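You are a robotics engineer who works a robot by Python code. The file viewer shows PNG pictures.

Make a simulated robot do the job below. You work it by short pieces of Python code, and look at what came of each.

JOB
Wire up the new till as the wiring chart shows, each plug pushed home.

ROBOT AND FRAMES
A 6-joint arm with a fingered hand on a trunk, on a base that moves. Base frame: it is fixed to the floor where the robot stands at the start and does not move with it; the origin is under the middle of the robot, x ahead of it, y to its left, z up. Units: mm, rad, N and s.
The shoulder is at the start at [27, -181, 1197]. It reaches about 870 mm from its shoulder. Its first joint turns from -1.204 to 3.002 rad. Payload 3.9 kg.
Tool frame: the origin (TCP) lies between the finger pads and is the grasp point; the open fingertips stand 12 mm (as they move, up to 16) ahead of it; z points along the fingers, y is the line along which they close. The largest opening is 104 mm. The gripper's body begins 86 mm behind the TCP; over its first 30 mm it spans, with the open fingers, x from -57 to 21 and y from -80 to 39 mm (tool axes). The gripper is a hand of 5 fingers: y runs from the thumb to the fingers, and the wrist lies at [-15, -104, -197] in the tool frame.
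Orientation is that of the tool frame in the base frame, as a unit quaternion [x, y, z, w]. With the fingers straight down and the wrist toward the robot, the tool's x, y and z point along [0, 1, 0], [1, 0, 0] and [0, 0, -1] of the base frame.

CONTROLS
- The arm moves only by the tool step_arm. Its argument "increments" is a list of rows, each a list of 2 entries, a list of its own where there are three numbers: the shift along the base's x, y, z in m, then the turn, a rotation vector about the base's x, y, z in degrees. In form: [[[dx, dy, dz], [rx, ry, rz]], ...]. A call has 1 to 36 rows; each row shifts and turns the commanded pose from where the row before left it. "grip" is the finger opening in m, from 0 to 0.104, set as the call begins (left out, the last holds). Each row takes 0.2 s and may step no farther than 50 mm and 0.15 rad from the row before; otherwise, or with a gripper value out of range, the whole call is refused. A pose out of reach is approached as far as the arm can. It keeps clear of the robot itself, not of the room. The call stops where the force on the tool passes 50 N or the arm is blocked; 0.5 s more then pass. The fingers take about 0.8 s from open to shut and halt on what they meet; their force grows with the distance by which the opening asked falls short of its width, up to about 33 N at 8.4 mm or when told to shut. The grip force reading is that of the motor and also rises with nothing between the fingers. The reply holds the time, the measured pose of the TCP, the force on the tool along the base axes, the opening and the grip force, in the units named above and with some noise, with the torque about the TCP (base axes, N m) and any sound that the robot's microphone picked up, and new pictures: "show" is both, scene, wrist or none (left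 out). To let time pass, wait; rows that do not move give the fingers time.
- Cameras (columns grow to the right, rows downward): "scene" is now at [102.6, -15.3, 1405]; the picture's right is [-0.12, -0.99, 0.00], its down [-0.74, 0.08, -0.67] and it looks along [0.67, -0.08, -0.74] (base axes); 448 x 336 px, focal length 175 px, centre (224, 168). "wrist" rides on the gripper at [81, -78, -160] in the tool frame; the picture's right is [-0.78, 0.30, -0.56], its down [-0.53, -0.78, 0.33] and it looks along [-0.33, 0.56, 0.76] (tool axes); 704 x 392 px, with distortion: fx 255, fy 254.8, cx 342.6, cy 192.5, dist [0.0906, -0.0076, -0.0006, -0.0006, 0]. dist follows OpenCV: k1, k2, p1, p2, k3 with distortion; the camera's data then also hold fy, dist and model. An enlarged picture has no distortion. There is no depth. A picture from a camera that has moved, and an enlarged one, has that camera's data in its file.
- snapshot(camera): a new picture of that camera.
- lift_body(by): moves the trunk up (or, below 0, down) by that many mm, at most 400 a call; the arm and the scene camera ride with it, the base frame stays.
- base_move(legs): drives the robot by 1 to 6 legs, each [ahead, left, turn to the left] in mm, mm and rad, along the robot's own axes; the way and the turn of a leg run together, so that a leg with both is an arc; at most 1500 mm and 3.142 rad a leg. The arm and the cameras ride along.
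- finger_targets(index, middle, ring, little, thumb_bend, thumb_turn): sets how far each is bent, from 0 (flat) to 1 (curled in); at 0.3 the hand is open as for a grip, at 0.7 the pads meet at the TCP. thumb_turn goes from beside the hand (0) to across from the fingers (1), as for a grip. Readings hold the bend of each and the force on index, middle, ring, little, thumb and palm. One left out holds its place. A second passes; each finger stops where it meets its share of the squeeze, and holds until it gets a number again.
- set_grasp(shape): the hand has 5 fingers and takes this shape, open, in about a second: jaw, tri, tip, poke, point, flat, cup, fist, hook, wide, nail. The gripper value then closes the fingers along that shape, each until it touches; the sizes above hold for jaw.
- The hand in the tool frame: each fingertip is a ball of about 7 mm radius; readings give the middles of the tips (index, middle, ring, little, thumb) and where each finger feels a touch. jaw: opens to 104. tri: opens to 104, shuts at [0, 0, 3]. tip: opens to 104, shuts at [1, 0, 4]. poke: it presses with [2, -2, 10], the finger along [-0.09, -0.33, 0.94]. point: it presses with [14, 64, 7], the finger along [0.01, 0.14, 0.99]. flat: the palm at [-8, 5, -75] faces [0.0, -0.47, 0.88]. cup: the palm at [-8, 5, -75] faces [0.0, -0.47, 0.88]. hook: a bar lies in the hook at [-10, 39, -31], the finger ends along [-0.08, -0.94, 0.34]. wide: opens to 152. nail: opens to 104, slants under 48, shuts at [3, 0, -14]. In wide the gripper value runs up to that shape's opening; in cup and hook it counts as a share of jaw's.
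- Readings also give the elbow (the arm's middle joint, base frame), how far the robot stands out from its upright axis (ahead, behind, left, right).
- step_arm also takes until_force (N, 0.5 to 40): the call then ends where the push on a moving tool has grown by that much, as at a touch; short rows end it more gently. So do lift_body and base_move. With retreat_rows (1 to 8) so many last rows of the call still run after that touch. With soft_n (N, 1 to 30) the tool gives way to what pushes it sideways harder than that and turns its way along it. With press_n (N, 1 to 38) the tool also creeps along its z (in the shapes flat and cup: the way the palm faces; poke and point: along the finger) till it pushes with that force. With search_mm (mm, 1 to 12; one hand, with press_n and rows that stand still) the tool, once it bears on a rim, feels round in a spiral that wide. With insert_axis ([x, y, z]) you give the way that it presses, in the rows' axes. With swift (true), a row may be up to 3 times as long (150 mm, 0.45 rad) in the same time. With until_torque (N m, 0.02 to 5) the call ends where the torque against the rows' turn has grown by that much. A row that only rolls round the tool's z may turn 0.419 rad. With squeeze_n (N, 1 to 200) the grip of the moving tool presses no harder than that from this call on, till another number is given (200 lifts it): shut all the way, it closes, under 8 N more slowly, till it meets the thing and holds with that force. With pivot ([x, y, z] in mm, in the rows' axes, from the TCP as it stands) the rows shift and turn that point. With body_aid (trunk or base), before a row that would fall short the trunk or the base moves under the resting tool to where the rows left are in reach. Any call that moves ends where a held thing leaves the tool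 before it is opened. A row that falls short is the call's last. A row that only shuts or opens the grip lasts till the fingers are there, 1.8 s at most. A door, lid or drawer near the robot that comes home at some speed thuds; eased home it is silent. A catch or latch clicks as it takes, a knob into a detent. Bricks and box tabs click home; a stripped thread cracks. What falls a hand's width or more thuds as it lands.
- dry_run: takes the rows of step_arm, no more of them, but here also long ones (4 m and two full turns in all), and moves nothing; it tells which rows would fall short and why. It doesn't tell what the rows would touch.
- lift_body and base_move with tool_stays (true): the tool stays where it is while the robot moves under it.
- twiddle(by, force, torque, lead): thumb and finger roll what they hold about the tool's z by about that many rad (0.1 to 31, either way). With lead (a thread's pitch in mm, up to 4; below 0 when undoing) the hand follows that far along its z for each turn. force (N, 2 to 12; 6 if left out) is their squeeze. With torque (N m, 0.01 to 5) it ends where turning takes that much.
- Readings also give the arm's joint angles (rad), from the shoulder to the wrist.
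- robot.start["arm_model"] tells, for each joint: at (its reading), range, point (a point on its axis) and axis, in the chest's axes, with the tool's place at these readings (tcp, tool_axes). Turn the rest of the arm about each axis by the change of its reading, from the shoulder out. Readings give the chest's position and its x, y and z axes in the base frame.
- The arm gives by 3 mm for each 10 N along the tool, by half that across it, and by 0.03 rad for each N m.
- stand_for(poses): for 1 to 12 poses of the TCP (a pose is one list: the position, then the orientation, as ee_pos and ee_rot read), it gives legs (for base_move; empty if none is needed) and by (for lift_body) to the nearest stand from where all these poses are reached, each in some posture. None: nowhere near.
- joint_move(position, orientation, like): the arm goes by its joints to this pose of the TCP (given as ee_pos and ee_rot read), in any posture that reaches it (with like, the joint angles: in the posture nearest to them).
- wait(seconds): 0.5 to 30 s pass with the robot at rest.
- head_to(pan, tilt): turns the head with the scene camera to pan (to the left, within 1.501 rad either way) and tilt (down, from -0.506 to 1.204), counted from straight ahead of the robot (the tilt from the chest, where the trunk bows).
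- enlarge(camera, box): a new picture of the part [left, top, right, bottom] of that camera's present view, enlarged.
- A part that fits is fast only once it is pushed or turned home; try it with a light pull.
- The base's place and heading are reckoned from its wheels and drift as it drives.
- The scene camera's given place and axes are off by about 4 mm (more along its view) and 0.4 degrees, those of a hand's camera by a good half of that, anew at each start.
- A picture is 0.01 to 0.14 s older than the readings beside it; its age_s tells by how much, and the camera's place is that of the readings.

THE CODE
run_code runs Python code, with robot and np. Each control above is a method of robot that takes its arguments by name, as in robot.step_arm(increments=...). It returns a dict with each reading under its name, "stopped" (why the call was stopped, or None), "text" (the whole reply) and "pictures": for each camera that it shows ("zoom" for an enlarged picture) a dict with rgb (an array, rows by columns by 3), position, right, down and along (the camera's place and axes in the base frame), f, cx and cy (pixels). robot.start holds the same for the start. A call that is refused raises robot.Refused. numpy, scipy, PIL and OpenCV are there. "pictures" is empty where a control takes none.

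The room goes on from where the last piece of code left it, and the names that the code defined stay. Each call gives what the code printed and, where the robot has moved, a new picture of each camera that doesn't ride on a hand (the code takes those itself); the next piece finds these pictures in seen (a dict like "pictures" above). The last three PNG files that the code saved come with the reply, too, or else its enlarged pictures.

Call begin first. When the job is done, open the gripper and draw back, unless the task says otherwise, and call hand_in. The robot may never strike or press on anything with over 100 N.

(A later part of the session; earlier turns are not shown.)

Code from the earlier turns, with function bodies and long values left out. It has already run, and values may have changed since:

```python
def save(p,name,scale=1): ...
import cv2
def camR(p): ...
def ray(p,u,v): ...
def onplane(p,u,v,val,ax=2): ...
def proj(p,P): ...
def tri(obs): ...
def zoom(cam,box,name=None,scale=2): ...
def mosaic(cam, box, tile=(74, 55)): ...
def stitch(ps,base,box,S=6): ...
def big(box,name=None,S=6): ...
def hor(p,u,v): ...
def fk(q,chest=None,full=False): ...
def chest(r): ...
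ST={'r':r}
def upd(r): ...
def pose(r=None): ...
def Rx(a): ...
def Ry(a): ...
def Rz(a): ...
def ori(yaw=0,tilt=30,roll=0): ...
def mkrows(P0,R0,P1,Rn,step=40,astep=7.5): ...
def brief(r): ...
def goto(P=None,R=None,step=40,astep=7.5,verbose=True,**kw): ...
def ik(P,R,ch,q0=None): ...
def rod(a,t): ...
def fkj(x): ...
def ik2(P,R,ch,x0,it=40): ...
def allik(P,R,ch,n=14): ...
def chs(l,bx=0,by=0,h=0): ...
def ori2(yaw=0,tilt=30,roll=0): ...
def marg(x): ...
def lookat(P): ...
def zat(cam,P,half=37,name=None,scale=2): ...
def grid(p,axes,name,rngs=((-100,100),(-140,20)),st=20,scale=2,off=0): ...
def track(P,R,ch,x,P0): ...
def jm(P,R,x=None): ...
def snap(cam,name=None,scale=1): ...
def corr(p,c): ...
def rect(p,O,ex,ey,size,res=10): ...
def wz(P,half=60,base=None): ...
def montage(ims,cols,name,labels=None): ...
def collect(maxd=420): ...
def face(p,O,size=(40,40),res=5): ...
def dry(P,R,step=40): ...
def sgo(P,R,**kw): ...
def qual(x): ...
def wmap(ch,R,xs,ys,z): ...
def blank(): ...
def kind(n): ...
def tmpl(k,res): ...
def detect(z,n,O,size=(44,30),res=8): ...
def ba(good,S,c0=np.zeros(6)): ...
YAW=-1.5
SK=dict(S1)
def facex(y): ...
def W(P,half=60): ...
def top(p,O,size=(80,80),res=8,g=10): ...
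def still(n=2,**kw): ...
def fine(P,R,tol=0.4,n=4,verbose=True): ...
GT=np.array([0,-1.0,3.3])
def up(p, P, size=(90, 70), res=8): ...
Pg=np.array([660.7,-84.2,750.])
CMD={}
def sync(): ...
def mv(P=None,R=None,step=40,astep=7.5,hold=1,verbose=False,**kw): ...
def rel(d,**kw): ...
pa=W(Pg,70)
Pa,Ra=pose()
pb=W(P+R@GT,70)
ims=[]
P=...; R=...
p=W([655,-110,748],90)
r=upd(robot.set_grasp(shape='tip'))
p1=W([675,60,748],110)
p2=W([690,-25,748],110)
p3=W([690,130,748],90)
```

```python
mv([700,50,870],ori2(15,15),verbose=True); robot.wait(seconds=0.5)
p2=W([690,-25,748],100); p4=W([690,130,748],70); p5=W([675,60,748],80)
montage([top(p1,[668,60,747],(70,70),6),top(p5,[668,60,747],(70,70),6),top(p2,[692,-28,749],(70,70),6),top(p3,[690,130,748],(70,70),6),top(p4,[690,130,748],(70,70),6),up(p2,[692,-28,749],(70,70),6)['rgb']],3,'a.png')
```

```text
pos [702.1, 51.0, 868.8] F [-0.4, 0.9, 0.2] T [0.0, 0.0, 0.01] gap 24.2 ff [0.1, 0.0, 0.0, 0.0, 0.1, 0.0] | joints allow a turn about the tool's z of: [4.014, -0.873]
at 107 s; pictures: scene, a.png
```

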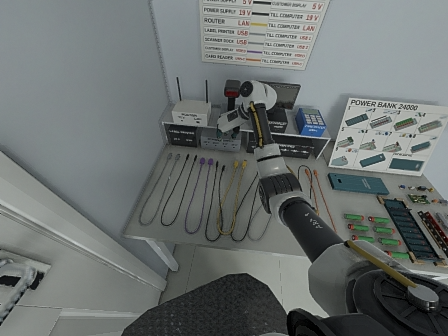

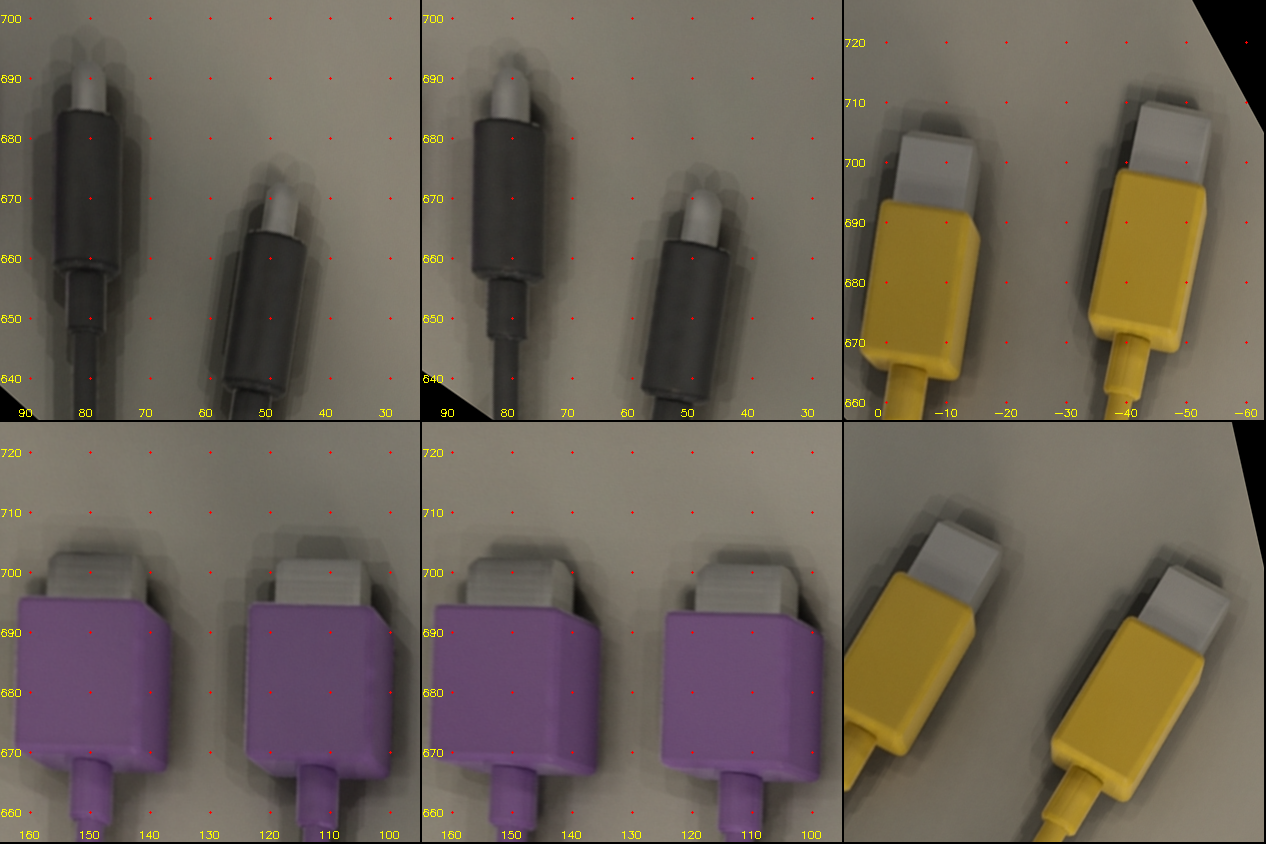

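```python
Rg=ori2(-18,40); TH=np.array([0,-20,2.3])
def tcp(Pt,R,off): return np.array(Pt,float)-R@np.array(off,float)
print(dry(tcp([622,-107,790],Rg,TH),Rg))
mv(tcp([640,-60,830],Rg,TH),Rg); mv(tcp([620,-106,775],Rg,TH),Rg,verbose=True)
mv(tcp([620,-106,750.5],Rg,TH),step=5,until_force=4,verbose=True)
mv(tcp([650,-114,750.5],Rg,TH),step=4,until_force=5,verbose=True)
mv(tcp([650,-92,750.5],Rg,TH),step=4,until_force=5,verbose=True)
rel([0,-4,0]); rel([0,0,30])
mv([700,-20,860],ori2(20,15)); robot.wait(seconds=0.5)
p=W([655,-100,747],110); save(dict(rgb=top(p,[655,-100,747],(100,80),7)),'b.png')
```

```text
every row is in reach
pos [624.6, -87.5, 775.9] F [-0.6, -0.6, -0.5] T [0.04, -0.01, 0.02] gap 24.2 ff [0.0, 0.0, 0.0, 0.0, 0.0, 0.1] | joints allow a turn about the tool's z of: [2.094, -1.396]
pos [624.8, -88.2, 751.8] F [-0.3, -0.8, 3.3] T [-0.04, -0.01, -0.02] gap 24.2 ff [0.0, 0.0, 0.0, 0.0, 0.0, 0.0] | joints allow a turn about the tool's z of: [2.094, -1.571]
pos [654.9, -94.7, 753.9] F [-1.4, -0.1, 3.1] T [-0.05, 0.05, -0.04] gap 23.5 ff [0.0, 0.1, 0.0, 0.1, 0.0, 0.0] | joints allow a turn about the tool's z of: [3.665, -2.094]
pos [654.2, -73.2, 753.6] F [-0.6, 0.2, 0.6] T [0.0, -0.02, -0.02] gap 24.5 ff [0.0, 0.0, 0.0, 0.0, 0.5, 0.0] | touch: [-, -, -, -, [4.6, -22.1, 10.7]] ; joints allow a turn about the tool's z of: [1.745, -2.094]
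at 119 s; pictures: scene, b.png
```

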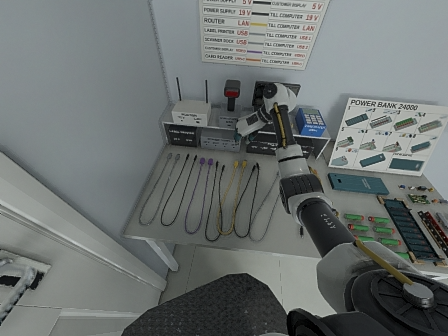

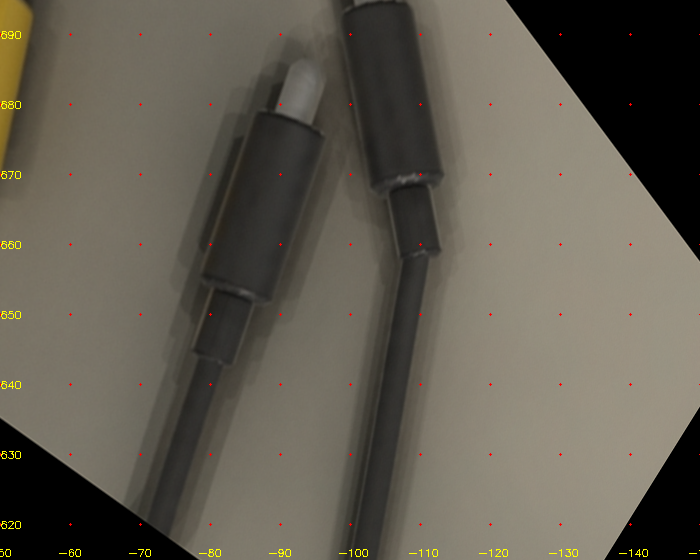

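```python
GT=np.array([0.3,-0.5,3.2])
def tips(): 
    f=np.array(ST['r']['fingertips']); return f[0],f[4]
def approach(Pg,yaw,gap,tilt=40,zt=748.7,roll=0):
    R=ori2(yaw,tilt,roll); T=tcp([Pg[0],Pg[1],zt],R,GT)
    t=dry(T+[0,0,40],R)
    if 'short' in t: print(t)
    mv(T+[0,0,40],R,grip=gap); mv(T+[0,0,16],R,step=12)
    P,Rm=pose(); e=(P-T)[:2]
    if np.linalg.norm(e)>1.2: mv(T+[0,0,14],R)
    return T,R
def land(T,R,f=2.5):
    r=mv(T+[0,0,-4],R,step=2.0,until_force=f); P,Rm=pose(); i,t=tips()
    print('landed',P-T,'tips',P+Rm@i,P+Rm@t)
def hv(name=None,size=(70,50),res=10):
    P,R=pose(); p=W(P+R@GT,70); u=up(p,P+R@GT,size,res)
    if name: save(u,name)
    return u
T,Rg=approach([663.8,-85.2],-18,0.019); land(T,Rg); u1=hv()
r=still(8,grip=0.0,squeeze_n=7); print(brief(r),r['gripper_force'],tips()); u2=hv()
montage([u1['rgb'],u2['rgb']],2,'a.png')
```

```text
pos [662.2, -85.2, 751.2] F [-0.8, 0.3, 1.1] T [-0.04, 0.0, 0.01] gap 19.7 ff [0.6, 0.0, 0.1, 0.0, 0.1, 0.0] STOPPED: stopped in row 10: the force on the tool changed by as much as was asked; the commanded pose now lies on the row's line, as far along as the tool got | touch: [[2.9, 18.1, 12.2], -, -, -, -] ; joints allow a turn about the tool's z of: [3.665, -2.094] ; stopped in row 10: the force on the tool changed by as much as was asked; the commanded pose now lies on the row's line, as far along as the tool got
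landed [-0.02 -1.04 -0.14] tips [669.22 -70.77 747.8 ] [ 658.28 -102.86  749.56]
pos [662.9, -84.4, 752.7] F [-0.1, -0.4, 2.3] T [-0.03, 0.0, -0.01] gap 6.2 ff [3.7, 0.0, 0.1, 0.0, 3.4, 0.0] | mean force: [0.2, 0.1, 1.72] ; touch: [[2.3, 5.9, 6.7], -, -, -, [1.1, -5.8, 4.3]] ; joints allow a turn about the tool's z of: [3.665, -2.094] 3.9 (array([1.5, 8.6, 4.3]), array([  0.1, -12.2,   2.7]))
at 128 s; pictures: scene, a.png
```

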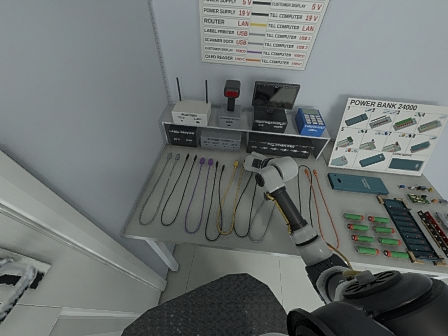

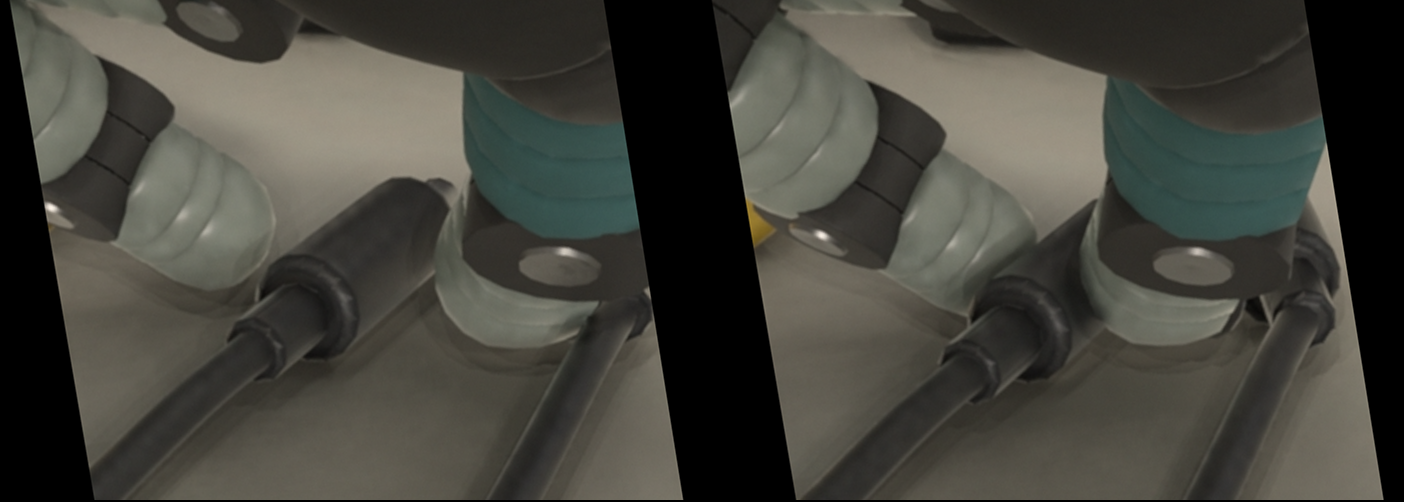

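```python
r=still(4); print(brief(r),r['gripper_force'],tips())
r=rel([0,0,24],step=6,verbose=True); print(r['gripper_force'],tips()); u1=hv()
r=upd(robot.wait(seconds=2)); print(brief(r),r['gripper_force'],tips()); u2=hv()
montage([u1['rgb'],u2['rgb']],2,'a.png')
```

```text
pos [663.3, -84.3, 753.2] F [1.4, -0.4, 2.8] T [-0.02, 0.0, 0.0] gap 6.2 ff [7.1, 0.0, 0.1, 0.1, 5.9, 0.0] | mean force: [0.36, -0.01, 2.48] ; touch: [[3.2, 5.3, 6.9], -, -, -, [2.0, -5.5, 4.1]] ; joints allow a turn about the tool's z of: [3.665, -2.094] 6.4 (array([1.7, 8.6, 3. ]), array([ -0.3, -11.2,   2.3]))
pos [661.3, -85.6, 775.5] F [-0.1, -0.7, -0.5] T [0.0, 0.01, 0.01] gap 7.2 ff [2.0, 0.0, 0.0, 0.0, 2.2, 0.0] | touch: [[2.8, 3.6, 4.7], -, -, -, [3.0, -6.0, 5.7]] ; joints allow a turn about the tool's z of: [3.84, -1.571]
3.5 (array([0.1, 9.7, 3.7]), array([  0.9, -12.5,   1.8]))
pos [661.3, -85.5, 775.4] F [0.2, -0.2, -0.2] T [0.02, 0.01, 0.0] gap 7.0 ff [2.2, 0.0, 0.1, 0.0, 2.1, 0.0] | mean force: [0.06, 0.17, -0.1] ; touch: [[3.1, 4.2, 6.1], -, -, -, [2.6, -6.6, 5.1]] 3.5 (array([0.1, 9.7, 3.7]), array([ -0.5, -11.3,   2.1]))
at 133 s; pictures: scene, a.png
```

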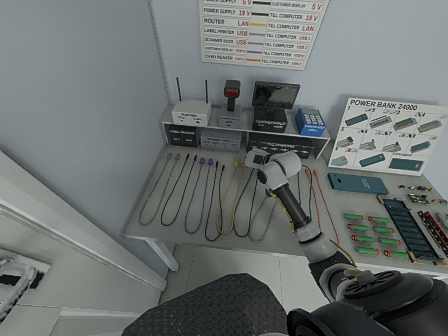

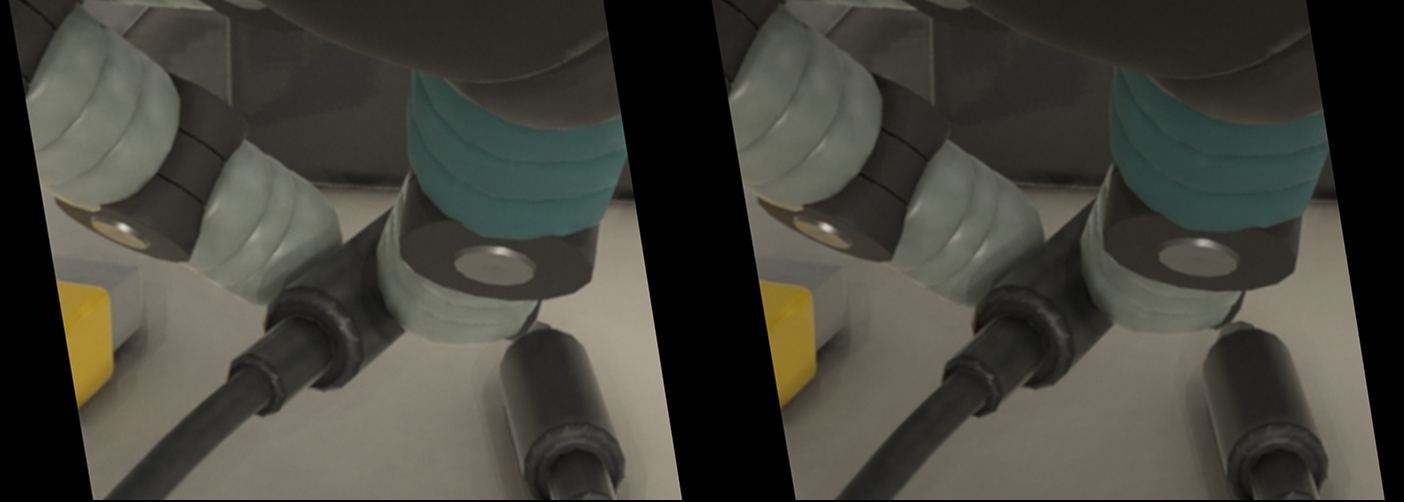

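```python
ims=[]
for s in (10,14):
    r=still(8,grip=0.0,squeeze_n=s); print(s,brief(r),r['gripper_force'],tips()); ims.append(hv()['rgb'])
montage(ims,2,'a.png')
```

```text
10 pos [661.3, -85.6, 775.4] F [-0.3, 0.1, 0.2] T [0.0, -0.03, 0.01] gap 0.0 ff [0.0, 0.0, 0.1, 0.2, 0.1, 0.0] STOPPED: stopped in row 4: the held thing left the tool; the commanded pose is now the measured one | mean force: [0.19, 0.03, 0.28] ; joints allow a turn about the tool's z of: [3.84, -1.571] ; stopped in row 4: the held thing left the tool; the commanded pose is now the measured one 1.9 (array([1.4, 4.5, 5.1]), array([-0.5, -8.3,  3.1]))
14 pos [661.3, -85.6, 775.5] F [0.9, -0.5, 0.5] T [-0.02, 0.03, 0.01] gap 0.0 ff [0.1, 0.0, 0.1, 0.0, 0.0, 0.0] | mean force: [-0.36, -0.08, 0.06] ; joints allow a turn about the tool's z of: [3.84, -1.571] 14.0 (array([1.8, 2.7, 3.6]), array([-1. , -5.9,  3.4]))
at 136 s; pictures: scene, a.png
```

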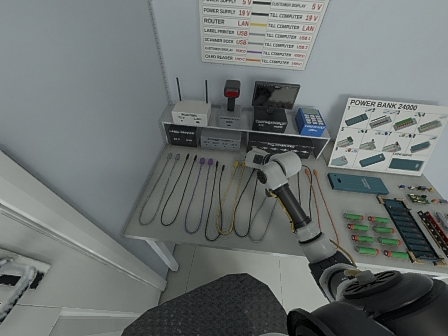

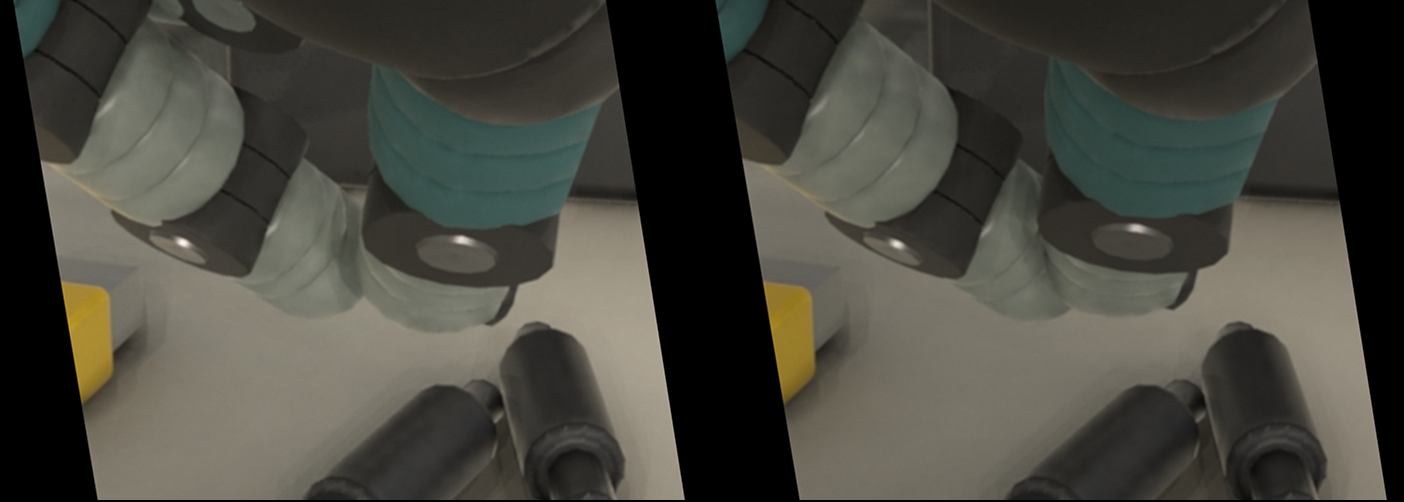

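```python
def look(P,size=(80,70),res=7,name='a.png',half=100,z=747,yaw=15,grip=None):
    kw={} if grip is None else dict(grip=grip)
    if CMD['P'][2]<800: mv([CMD['P'][0],CMD['P'][1],815],**kw)
    R=ori2(yaw,15); T=np.array([min(P[0]+35,715),P[1]+70,850.])
    t=dry(T,R)
    if 'short' in t: print(t); return
    mv(T,R,**kw); robot.wait(seconds=0.5); p=W([P[0],P[1],z],half); im=top(p,[P[0],P[1],z],size,res); save(dict(rgb=im),name); return p
p=look([670,-95],grip=0.02)
```

```text
at 139 s; pictures: scene, a.png
```

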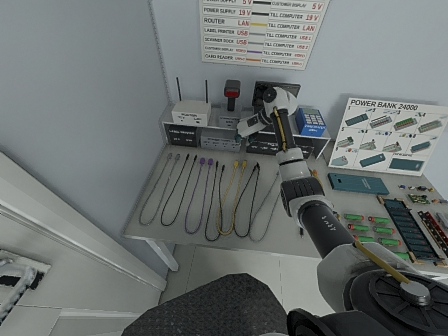

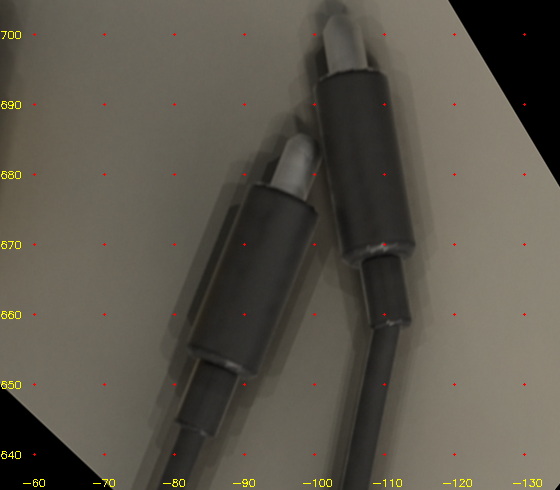

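```python
def wtips():
    P,R=pose(); i,t=tips(); return P+R@i,P+R@t
def rep(r): print(brief(r).split(' ; joints allow')[0],'gf',r['gripper_force'],'tool',*tips(),'world',*wtips())
T,Rg=approach([649.2,50.6],-8,0.019,roll=4); land(T,Rg); u1=hv()
r=still(4,press_n=5,insert_axis=[0,0,-1]); rep(r)
r=still(10,grip=0.0,squeeze_n=10,press_n=5,insert_axis=[0,0,-1]); rep(r); u2=hv()
montage([u1['rgb'],u2['rgb']],2,'a.png')
```

```text
pos [647.2, 50.3, 753.5] F [0.8, -0.4, 0.4] T [0.01, 0.01, 0.02] gap 20.9 ff [0.1, 0.0, 0.1, 0.0, 0.2, 0.0] STOPPED: stopped in row 11: the force on the tool changed by as much as was asked; the commanded pose now lies on the row's line, as far along as the tool got | joints allow a turn about the tool's z of: [0.698, -2.094] ; stopped in row 11: the force on the tool changed by as much as was asked; the commanded pose now lies on the row's line, as far along as the tool got
landed [-0.23 -0.87  2.13] tips [651.66  67.25 751.04] [646.1   34.05 750.64]
pos [646.8, 51.6, 751.9] F [-0.4, 0.0, 4.3] T [-0.1, -0.01, -0.02] gap 20.5 ff [0.0, 0.0, 0.0, 0.0, 4.7, 0.1] | mean force: [-0.57, 0.05, 3.31] ; touch: [-, -, -, -, [1.0, -20.3, 11.9]] gf 0.0 tool [ 0.8 17.2  4.1] [ -1.9 -16.7   2.7] world [651.25  68.55 749.41] [647.65  34.71 749.97]
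pos [647.7, 52.2, 752.4] F [1.3, 0.3, 5.3] T [0.08, -0.02, -0.04] gap 6.4 ff [13.5, 0.0, 0.1, 0.0, 7.9, 0.0] | mean force: [1.6, 0.03, 5.22] ; touch: [[3.4, 7.1, 8.1], -, -, -, [1.3, -5.7, 4.6]] gf 9.9 tool [1.5 8.9 3. ] [ -1.9 -10.6   2.1] world [649.7   61.13 749.82] [649.09  41.38 751.25]
at 148 s; pictures: scene, a.png
```

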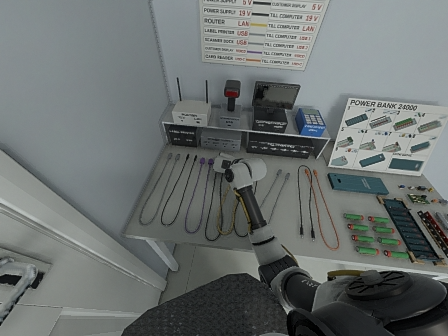

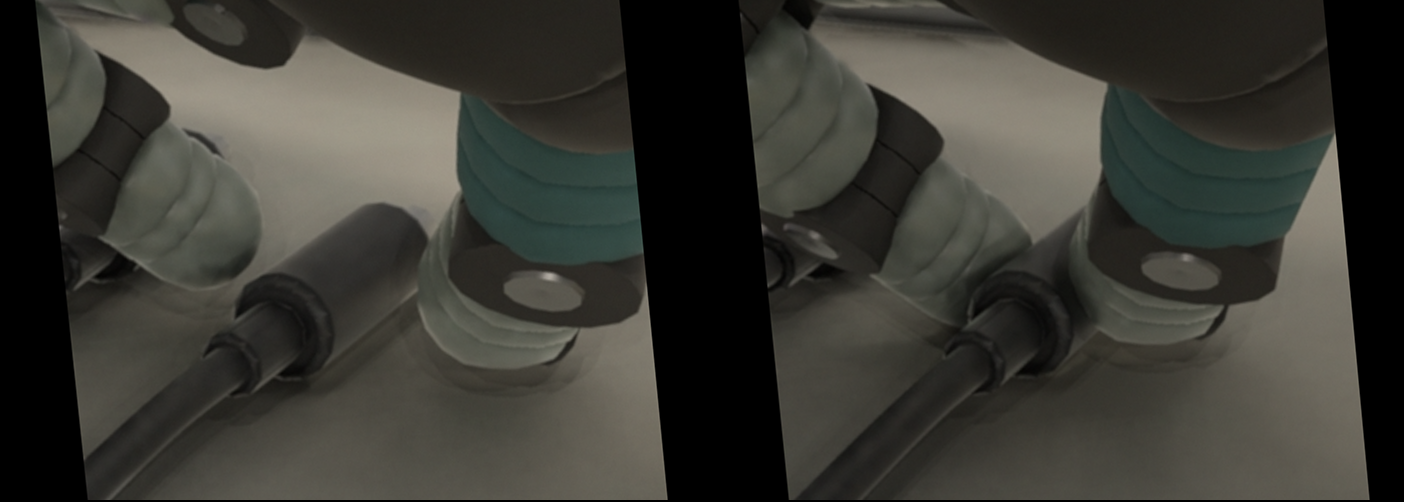

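```python
sync(); r=rel([0,0,12],step=3); rep(r); u1=hv()
r=upd(robot.wait(seconds=2)); rep(r); u2=hv()
montage([u1['rgb'],u2['rgb']],2,'a.png')
```

```text
pos [647.4, 52.3, 760.3] F [-0.6, -0.3, 0.6] T [-0.02, 0.02, 0.02] gap 5.5 ff [3.9, 0.1, 0.0, 0.0, 3.9, 0.1] | touch: [[2.1, 4.1, 5.2], -, -, -, [1.6, -6.2, 5.1]] gf 4.5 tool [1.5 8.9 3. ] [  0.4 -10.2   3.1] world [649.37  61.22 757.64] [647.74  42.17 756.98]
pos [647.4, 52.3, 760.2] F [-0.4, 0.7, 1.4] T [-0.01, -0.04, 0.02] gap 5.9 ff [3.7, 0.0, 0.0, 0.0, 3.5, 0.1] | mean force: [0.07, -0.08, 0.15] ; touch: [[1.6, 4.3, 5.2], -, -, -, [0.6, -5.8, 4.8]] gf 4.6 tool [1.5 8.9 3. ] [ -0.9 -11.1   2.8] world [649.37  61.22 757.54] [648.41  41.1  757.88]
at 151 s; pictures: scene, a.png
```

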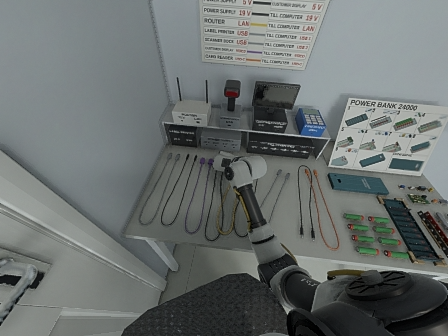

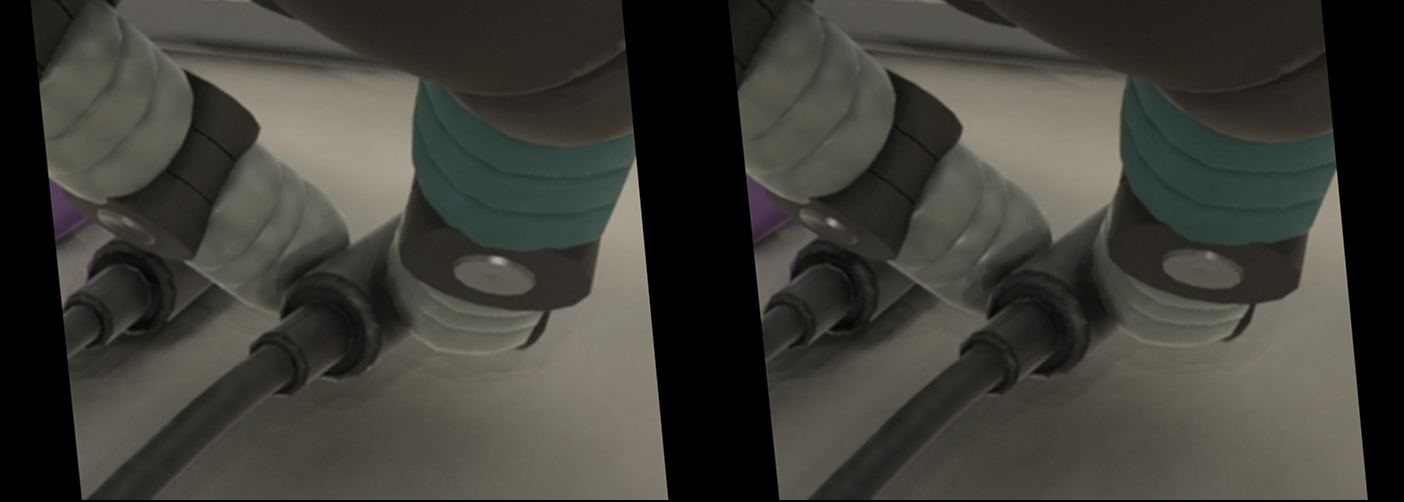

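```python
DIM={'dc':dict(L=26,w=10.2,h=10.2,tl=9,tw=5.5,th=5.5),'vid':dict(L=26,w=20.5,h=11,tl=9,tw=14,th=4.5),'lan':dict(L=26,w=15,h=13,tl=12,tw=11.7,th=8),
     'usb':dict(L=26,w=16,h=10,tl=10,tw=12,th=4.5),'usbc':dict(L=24,w=12,h=8,tl=7,tw=8.3,th=2.5)}
def circ(a,r,n=24): t=np.linspace(0,2*np.pi,n+1); return np.c_[np.full(n+1,a),r*np.cos(t),r*np.sin(t)]
def rct(a,w,h): return np.array([[a,w/2,h/2],[a,-w/2,h/2],[a,-w/2,-h/2],[a,w/2,-h/2],[a,w/2,h/2]])
def wire(k,camloc):
    d=DIM[k]; L=d['L']; out=[circ(-L,3.2),circ(-L-10,3.2)]
    def sil(a0,a1,r):
        v=np.array([0,-camloc[2],camloc[1]]); v=v/np.linalg.norm(v)*r
        return [np.array([[a0,0,0],[a1,0,0]])+s*v for s in (1,-1)]
    out+=sil(-L-10,-L,3.2)
    if k=='dc':
        out+=[circ(0,d['w']/2),circ(-L,d['w']/2),circ(d['tl']-2,2.75)]+sil(-L,0,d['w']/2)+sil(0,d['tl']-2,2.75)+[np.array([[d['tl']-2,0,0],[d['tl'],0,0]])]
    else:
        for a0,a1,w,h in ((-L,0,d['w'],d['h']),(0,d['tl'],d['tw'],d['th'])):
            A,B=rct(a0,w,h),rct(a1,w,h); out+=[A,B]+[np.array([A[i],B[i]]) for i in range(4)]
    return out
def overlay(u,k,Pp,Rp,col=(0,255,0),ticks=True,gain=1.0):
    im=np.ascontiguousarray(np.clip(255*(u['rgb']/255.)**(1/gain),0,255).astype(np.uint8))
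    if k:
      for l in wire(k,Rp.T@(u['position']-Pp)):
        cv2.polylines(im,[np.round(proj(u,Pp+l@Rp.T)*16).astype(np.int32)],False,col,1,cv2.LINE_AA,4)
    if ticks:
        for x in range(0,im.shape[1],50):
            cv2.putText(im,str(x),(x-8,10),0,0.33,(255,255,0),1)
            for y in range(0,im.shape[0],50):
                cv2.circle(im,(x,y),1,(255,0,0),-1); cv2.putText(im,str(y),(0,y+4),0,0.33,(255,255,0),1)
    return im
def camtool(p):
    # tool pose from the picture's own (finer) pose
    return None
P,R=pose()
Rp=Rz(-8); Pp=np.array([662.7,48.7+2.0,747+7.8])
u=hv(size=(70,50),res=12)
save(dict(rgb=overlay(u,'dc',Pp,Rp,gain=1.5)),'a.png')
```

```text
at 151 s; pictures: a.png
```

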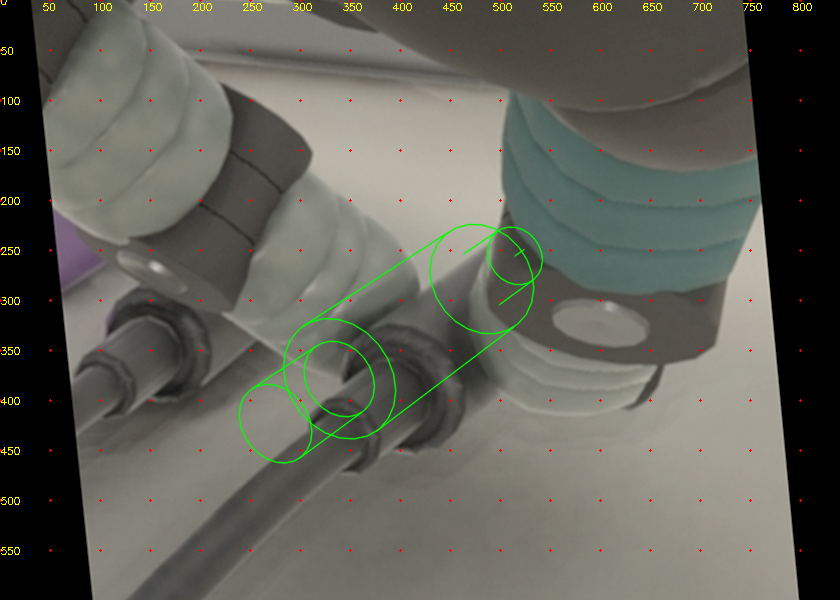

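```python
def balls(im,u):
    for t in wtips():
        c=proj(u,t)[0]; cv2.circle(im,(int(c[0]),int(c[1])),int(7*u['f']/np.linalg.norm(t-u['position'])),(0,200,255),1,cv2.LINE_AA)
    return im
i1=balls(overlay(u,None,Pp,Rp,gain=1.5),u)
P,R=pose(); G=P+R@GT
Rs=Rz(50)@R; T=tcp(G+[30,0,45],Rs,GT); print(dry(T,Rs))
rel([10,0,30],step=10); r=mv(T,Rs,astep=5); rep(r)
u=hv(size=(70,50),res=10); P,R=pose(); G=P+R@GT
zs=zat('scene',G,37); us=up(zs,G,(70,60),8.3)
montage([balls(overlay(u,None,Pp,Rp,gain=1.5),u),balls(overlay(us,None,Pp,Rp,gain=1.5),us)],2,'b.png'); save(dict(rgb=i1),'a.png')
```

```text
every row is in reach
pos [676.8, 50.4, 803.9] F [0.4, 0.7, 0.1] T [0.04, -0.01, -0.01] gap 5.5 ff [3.6, 0.0, 0.1, 0.1, 3.5, 0.0] | touch: [[1.8, 3.6, 5.0], -, -, -, [0.1, -6.0, 5.0]] gf 4.6 tool [1.9 7.6 4. ] [ -1.7 -10.4   2.7] world [672.35  56.98 800.12] [685.97  44.78 802.24]
at 155 s; pictures: scene, b.png, a.png
```

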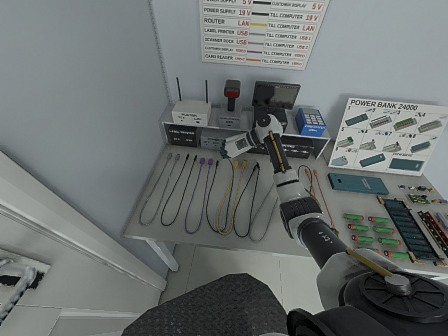

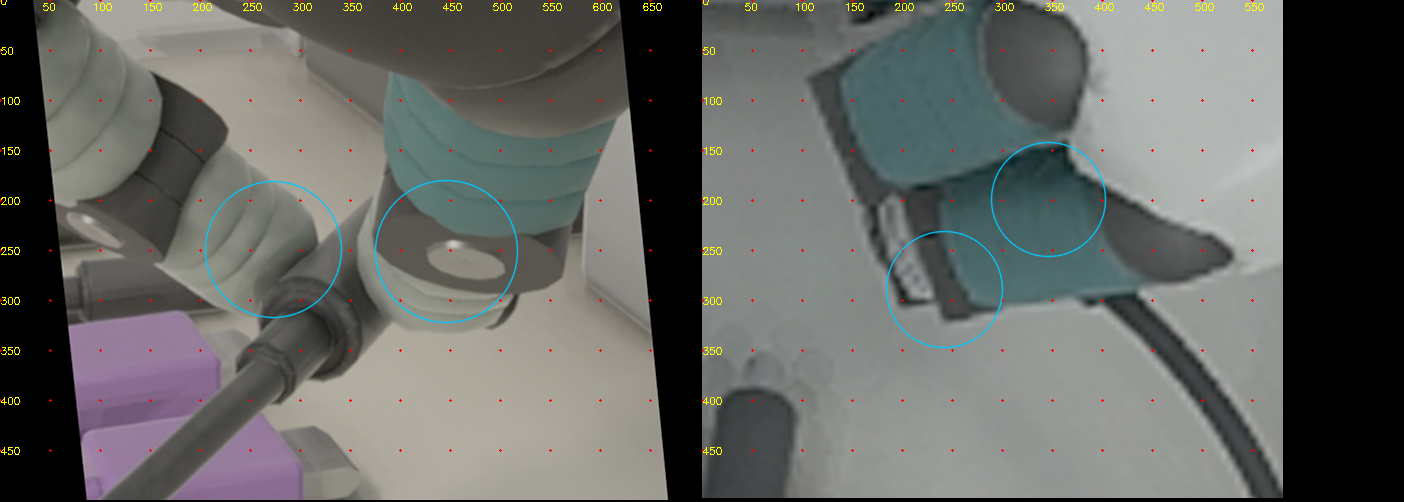

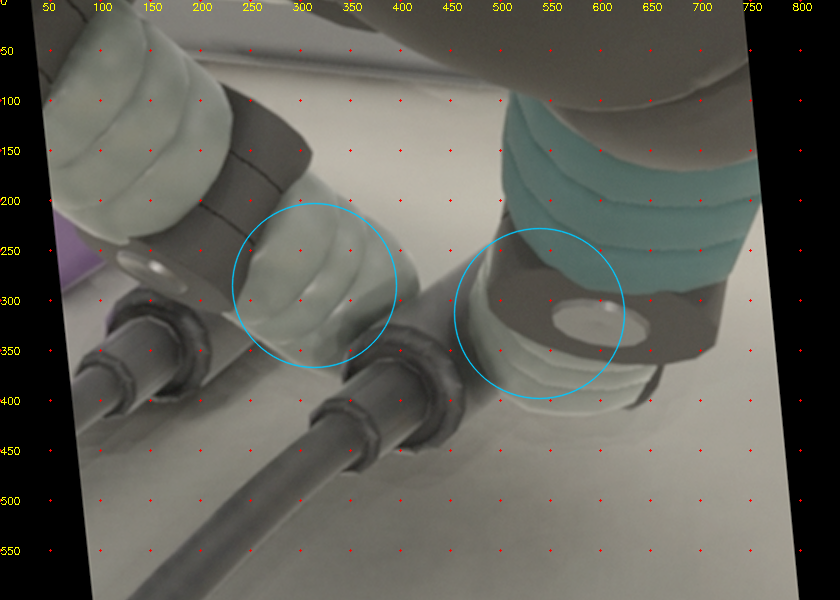

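```python
Ri=ori2(YAW,40,0); AXI=Rz(YAW)@[1,0,0]
T=tcp(SK['S12']-AXI*42,Ri,GT)
mv(T+[-10,-20,30],Ri,astep=5,step=25); r=mv(T,Ri,step=15); rep(r); robot.wait(seconds=0.5)
u=hv(size=(70,50),res=12); P,R=pose(); G=P+R@GT
im=overlay(u,'dc',G+AXI*14+[0,0,-2],Rz(YAW),gain=1.5); c=proj(u,SK['S12'])[0]; cv2.drawMarker(im,(int(c[0]),int(c[1])),(255,0,255))
save(dict(rgb=im),'a.png')
```

```text
pos [714.3, 123.0, 803.1] F [0.1, 0.3, 0.0] T [-0.02, 0.0, 0.01] gap 0.1 ff [0.0, 0.0, 0.0, 0.0, 0.0, 0.0] STOPPED: stopped in row 1: the held thing left the tool; the commanded pose is now the measured one | joints allow a turn about the tool's z of: [1.047, -2.269] ; stopped in row 1: the held thing left the tool; the commanded pose is now the measured one
pos [714.3, 123.0, 803.1] F [0.1, 0.3, 0.0] T [-0.02, 0.0, 0.01] gap 0.1 ff [0.0, 0.0, 0.0, 0.0, 0.0, 0.0] STOPPED: stopped in row 1: the held thing left the tool; the commanded pose is now the measured one | joints allow a turn about the tool's z of: [1.047, -2.269] ; stopped in row 1: the held thing left the tool; the commanded pose is now the measured one gf 10.0 tool [4.5 3.  4.2] [-0.1 -4.2  2.7] world [713.62 126.02 796.99] [716.01 118.76 801.1 ]
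at 159 s; pictures: scene, a.png
```

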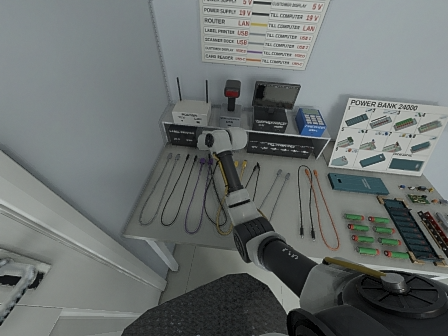

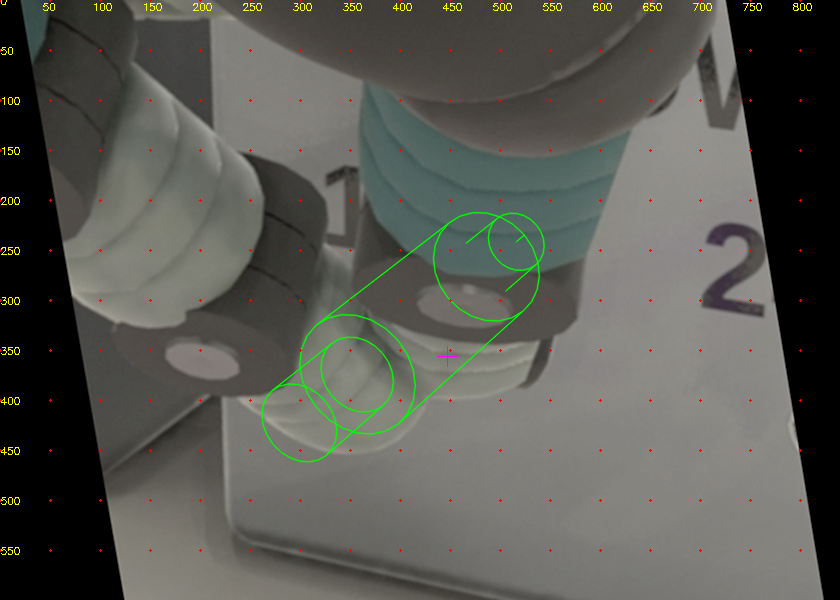

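```python
rel([-20,0,30],grip=0.03)
r=upd(robot.set_grasp(shape='nail'))
p=look([695,105],size=(120,90),res=7,half=130,grip=0.02)
```

```text
at 165 s; pictures: scene, a.png
```

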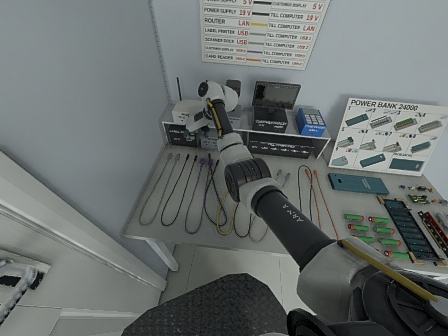

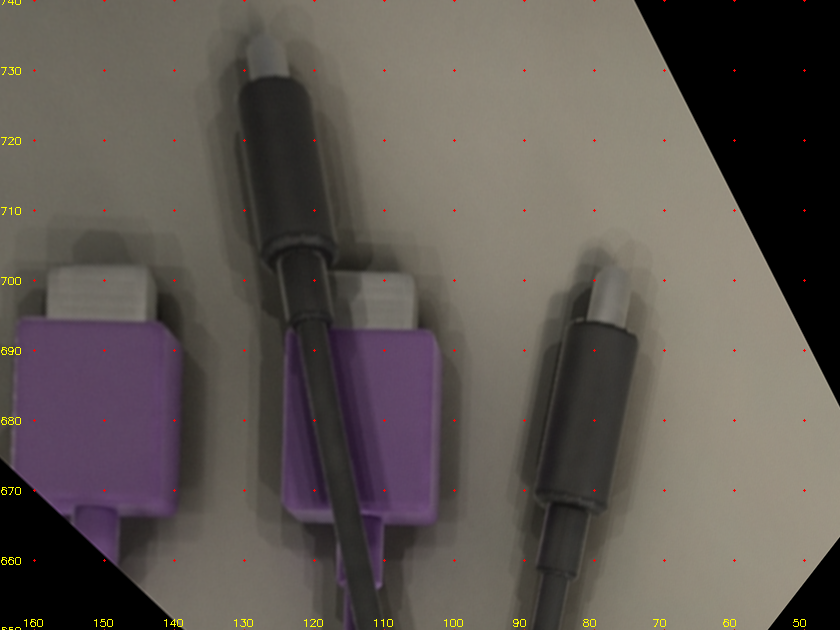

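```python
GT=np.array([3.0,0,-14.5])
T,Rg=approach([713.5,123.2],10,0.021,roll=0,zt=750); land(T,Rg); u1=hv(size=(80,55),res=8.5)
r=still(4,press_n=3,insert_axis=[0,0,-1]); rep(r)
r=still(10,grip=0.0,squeeze_n=6,press_n=3,insert_axis=[0,0,-1]); rep(r); u2=hv(size=(80,55),res=8.5)
sync(); r=rel([0,0,12],step=3); rep(r); u3=hv(size=(80,55),res=8.5)
r=upd(robot.wait(seconds=2)); rep(r); u4=hv(size=(80,55),res=8.5)
montage([overlay(u,None,0,0,gain=1.4,ticks=False) for u in (u1,u2,u3,u4)],2,'a.png')
```

```text
pos [724.2, 124.7, 740.1] F [0.6, -0.4, 1.6] T [0.05, 0.02, -0.02] gap 21.0 ff [1.9, 0.0, 0.0, 0.0, 0.0, 0.1] STOPPED: stopped in row 10: the force on the tool changed by as much as was asked; the commanded pose now lies on the row's line, as far along as the tool got | touch: [[3.7, 35.3, -20.1], -, -, -, -] ; joints allow a turn about the tool's z of: [1.047, -2.094] ; stopped in row 10: the force on the tool changed by as much as was asked; the commanded pose now lies on the row's line, as far along as the tool got
landed [-0.74 -0.52 -0.72] tips [711.29 141.11 748.45] [716.57 103.85 749.91]
pos [724.3, 124.7, 739.8] F [0.1, 0.2, 4.2] T [0.03, 0.07, -0.02] gap 21.5 ff [2.9, 0.0, 0.0, 0.1, 0.7, 0.0] | mean force: [0.26, -0.46, 2.66] ; touch: [[5.7, 14.0, -6.5], -, -, -, [8.9, -13.2, -7.4]] gf 0.0 tool [  2.3  18.4 -13.8] [  2.1 -19.2 -14.7] world [710.77 140.99 749.06] [716.67 103.85 749.61]
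pos [724.3, 125.1, 740.1] F [-0.1, 0.7, 2.9] T [0.0, 0.04, -0.02] gap 6.1 ff [8.1, 0.0, 0.0, 0.0, 5.0, 0.0] | mean force: [0.25, 1.1, 3.31] ; touch: [[3.9, 4.0, -11.9], -, -, -, [2.5, -6.3, -15.1]] gf 5.7 tool [  4.6   9.  -13.9] [  2.4 -11.8 -15.7] world [710.54 131.83 747.9 ] [714.57 111.4  750.54]
pos [722.7, 123.9, 750.0] F [-0.4, 1.0, -0.1] T [0.01, 0.02, -0.01] gap 5.6 ff [2.9, 0.1, 0.1, 0.0, 2.9, 0.1] | touch: [[2.6, 4.0, -13.7], -, -, -, [1.6, -5.9, -14.8]] gf 3.4 tool [  2.8   9.1 -13.1] [  2.5 -12.2 -15.7] world [710.8  131.07 758.32] [712.95 109.82 760.4 ]
pos [722.7, 124.0, 749.8] F [0.4, -0.5, 0.3] T [-0.01, -0.01, 0.04] gap 5.6 ff [2.8, 0.0, 0.0, 0.1, 2.9, 0.0] | mean force: [-0.07, 0.03, -0.2] ; touch: [[2.1, 3.6, -13.8], -, -, -, [1.4, -5.3, -15.9]] gf 3.1 tool [  2.8   9.1 -13.1] [  2.5 -12.2 -15.7] world [710.75 131.15 758.06] [712.96 109.92 760.21]
at 178 s; pictures: scene, a.png
```

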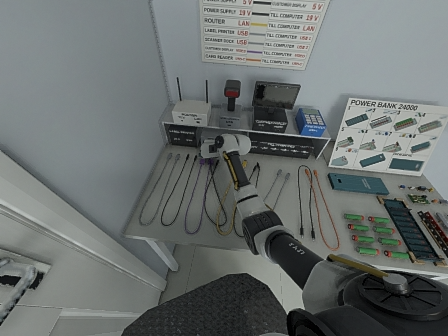

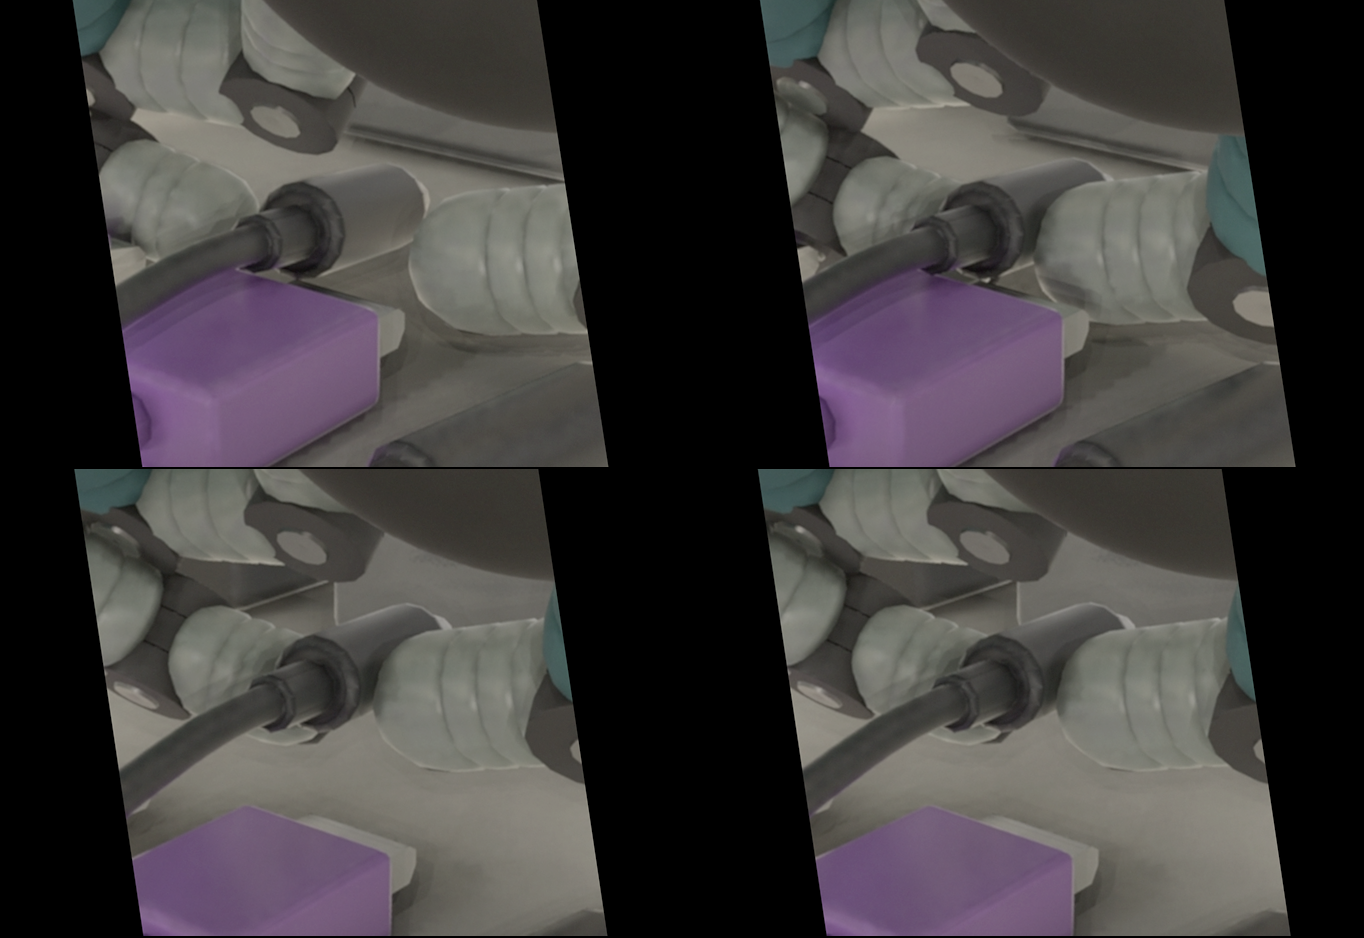

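```python
ims=[]
for s in (9,13):
    r=still(6,squeeze_n=s); rep(r); ims.append(hv(size=(70,45),res=8.5))
    r=upd(robot.wait(seconds=3)); rep(r); ims.append(hv(size=(70,45),res=8.5))
montage([overlay(u,None,0,0,gain=1.4,ticks=True) for u in ims],2,'a.png')
```

```text
pos [722.7, 123.9, 749.8] F [-0.6, 0.6, 0.3] T [-0.01, 0.02, -0.03] gap 5.4 ff [3.5, 0.0, 0.0, 0.0, 3.4, 0.0] | mean force: [-0.25, -0.09, -0.19] ; touch: [[3.4, 3.6, -14.0], -, -, -, [1.4, -5.8, -15.8]] gf 4.3 tool [  4.1   9.1 -13.8] [  3.  -11.4 -14.9] world [709.33 130.81 757.77] [712.95 110.63 759.28]
pos [722.7, 123.9, 749.8] F [0.6, -0.3, -0.7] T [-0.01, 0.03, -0.02] gap 5.4 ff [3.5, 0.0, 0.0, 0.0, 3.5, 0.1] | mean force: [0.02, 0.02, -0.21] ; touch: [[3.2, 4.1, -13.8], -, -, -, [1.7, -5.4, -15.6]] gf 4.2 tool [  4.1   9.1 -13.8] [  3.  -11.4 -14.9] world [709.33 130.81 757.77] [712.95 110.63 759.28]
pos [722.7, 123.9, 749.8] F [0.3, -0.3, 0.0] T [-0.01, -0.02, 0.0] gap 5.8 ff [4.9, 0.1, 0.1, 0.0, 5.1, 0.0] | mean force: [-0.3, -0.33, -0.14] ; touch: [[2.0, 3.7, -15.4], -, -, -, [2.0, -7.0, -16.1]] gf 5.6 tool [  4.    7.4 -14.6] [  3.  -11.4 -14.9] world [709.18 129.06 758.44] [712.95 110.63 759.28]
pos [722.7, 123.9, 749.8] F [-0.4, -0.4, 0.0] T [0.01, 0.03, 0.0] gap 4.7 ff [4.5, 0.0, 0.1, 0.1, 4.7, 0.1] | mean force: [-0.1, -0.11, -0.18] ; touch: [[3.1, 4.0, -15.0], -, -, -, [2.9, -5.2, -16.3]] gf 5.7 tool [  3.6   8.1 -12.9] [  3.  -11.4 -14.9] world [710.44 129.99 757.39] [712.95 110.63 759.28]
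at 186 s; pictures: scene, a.png
```

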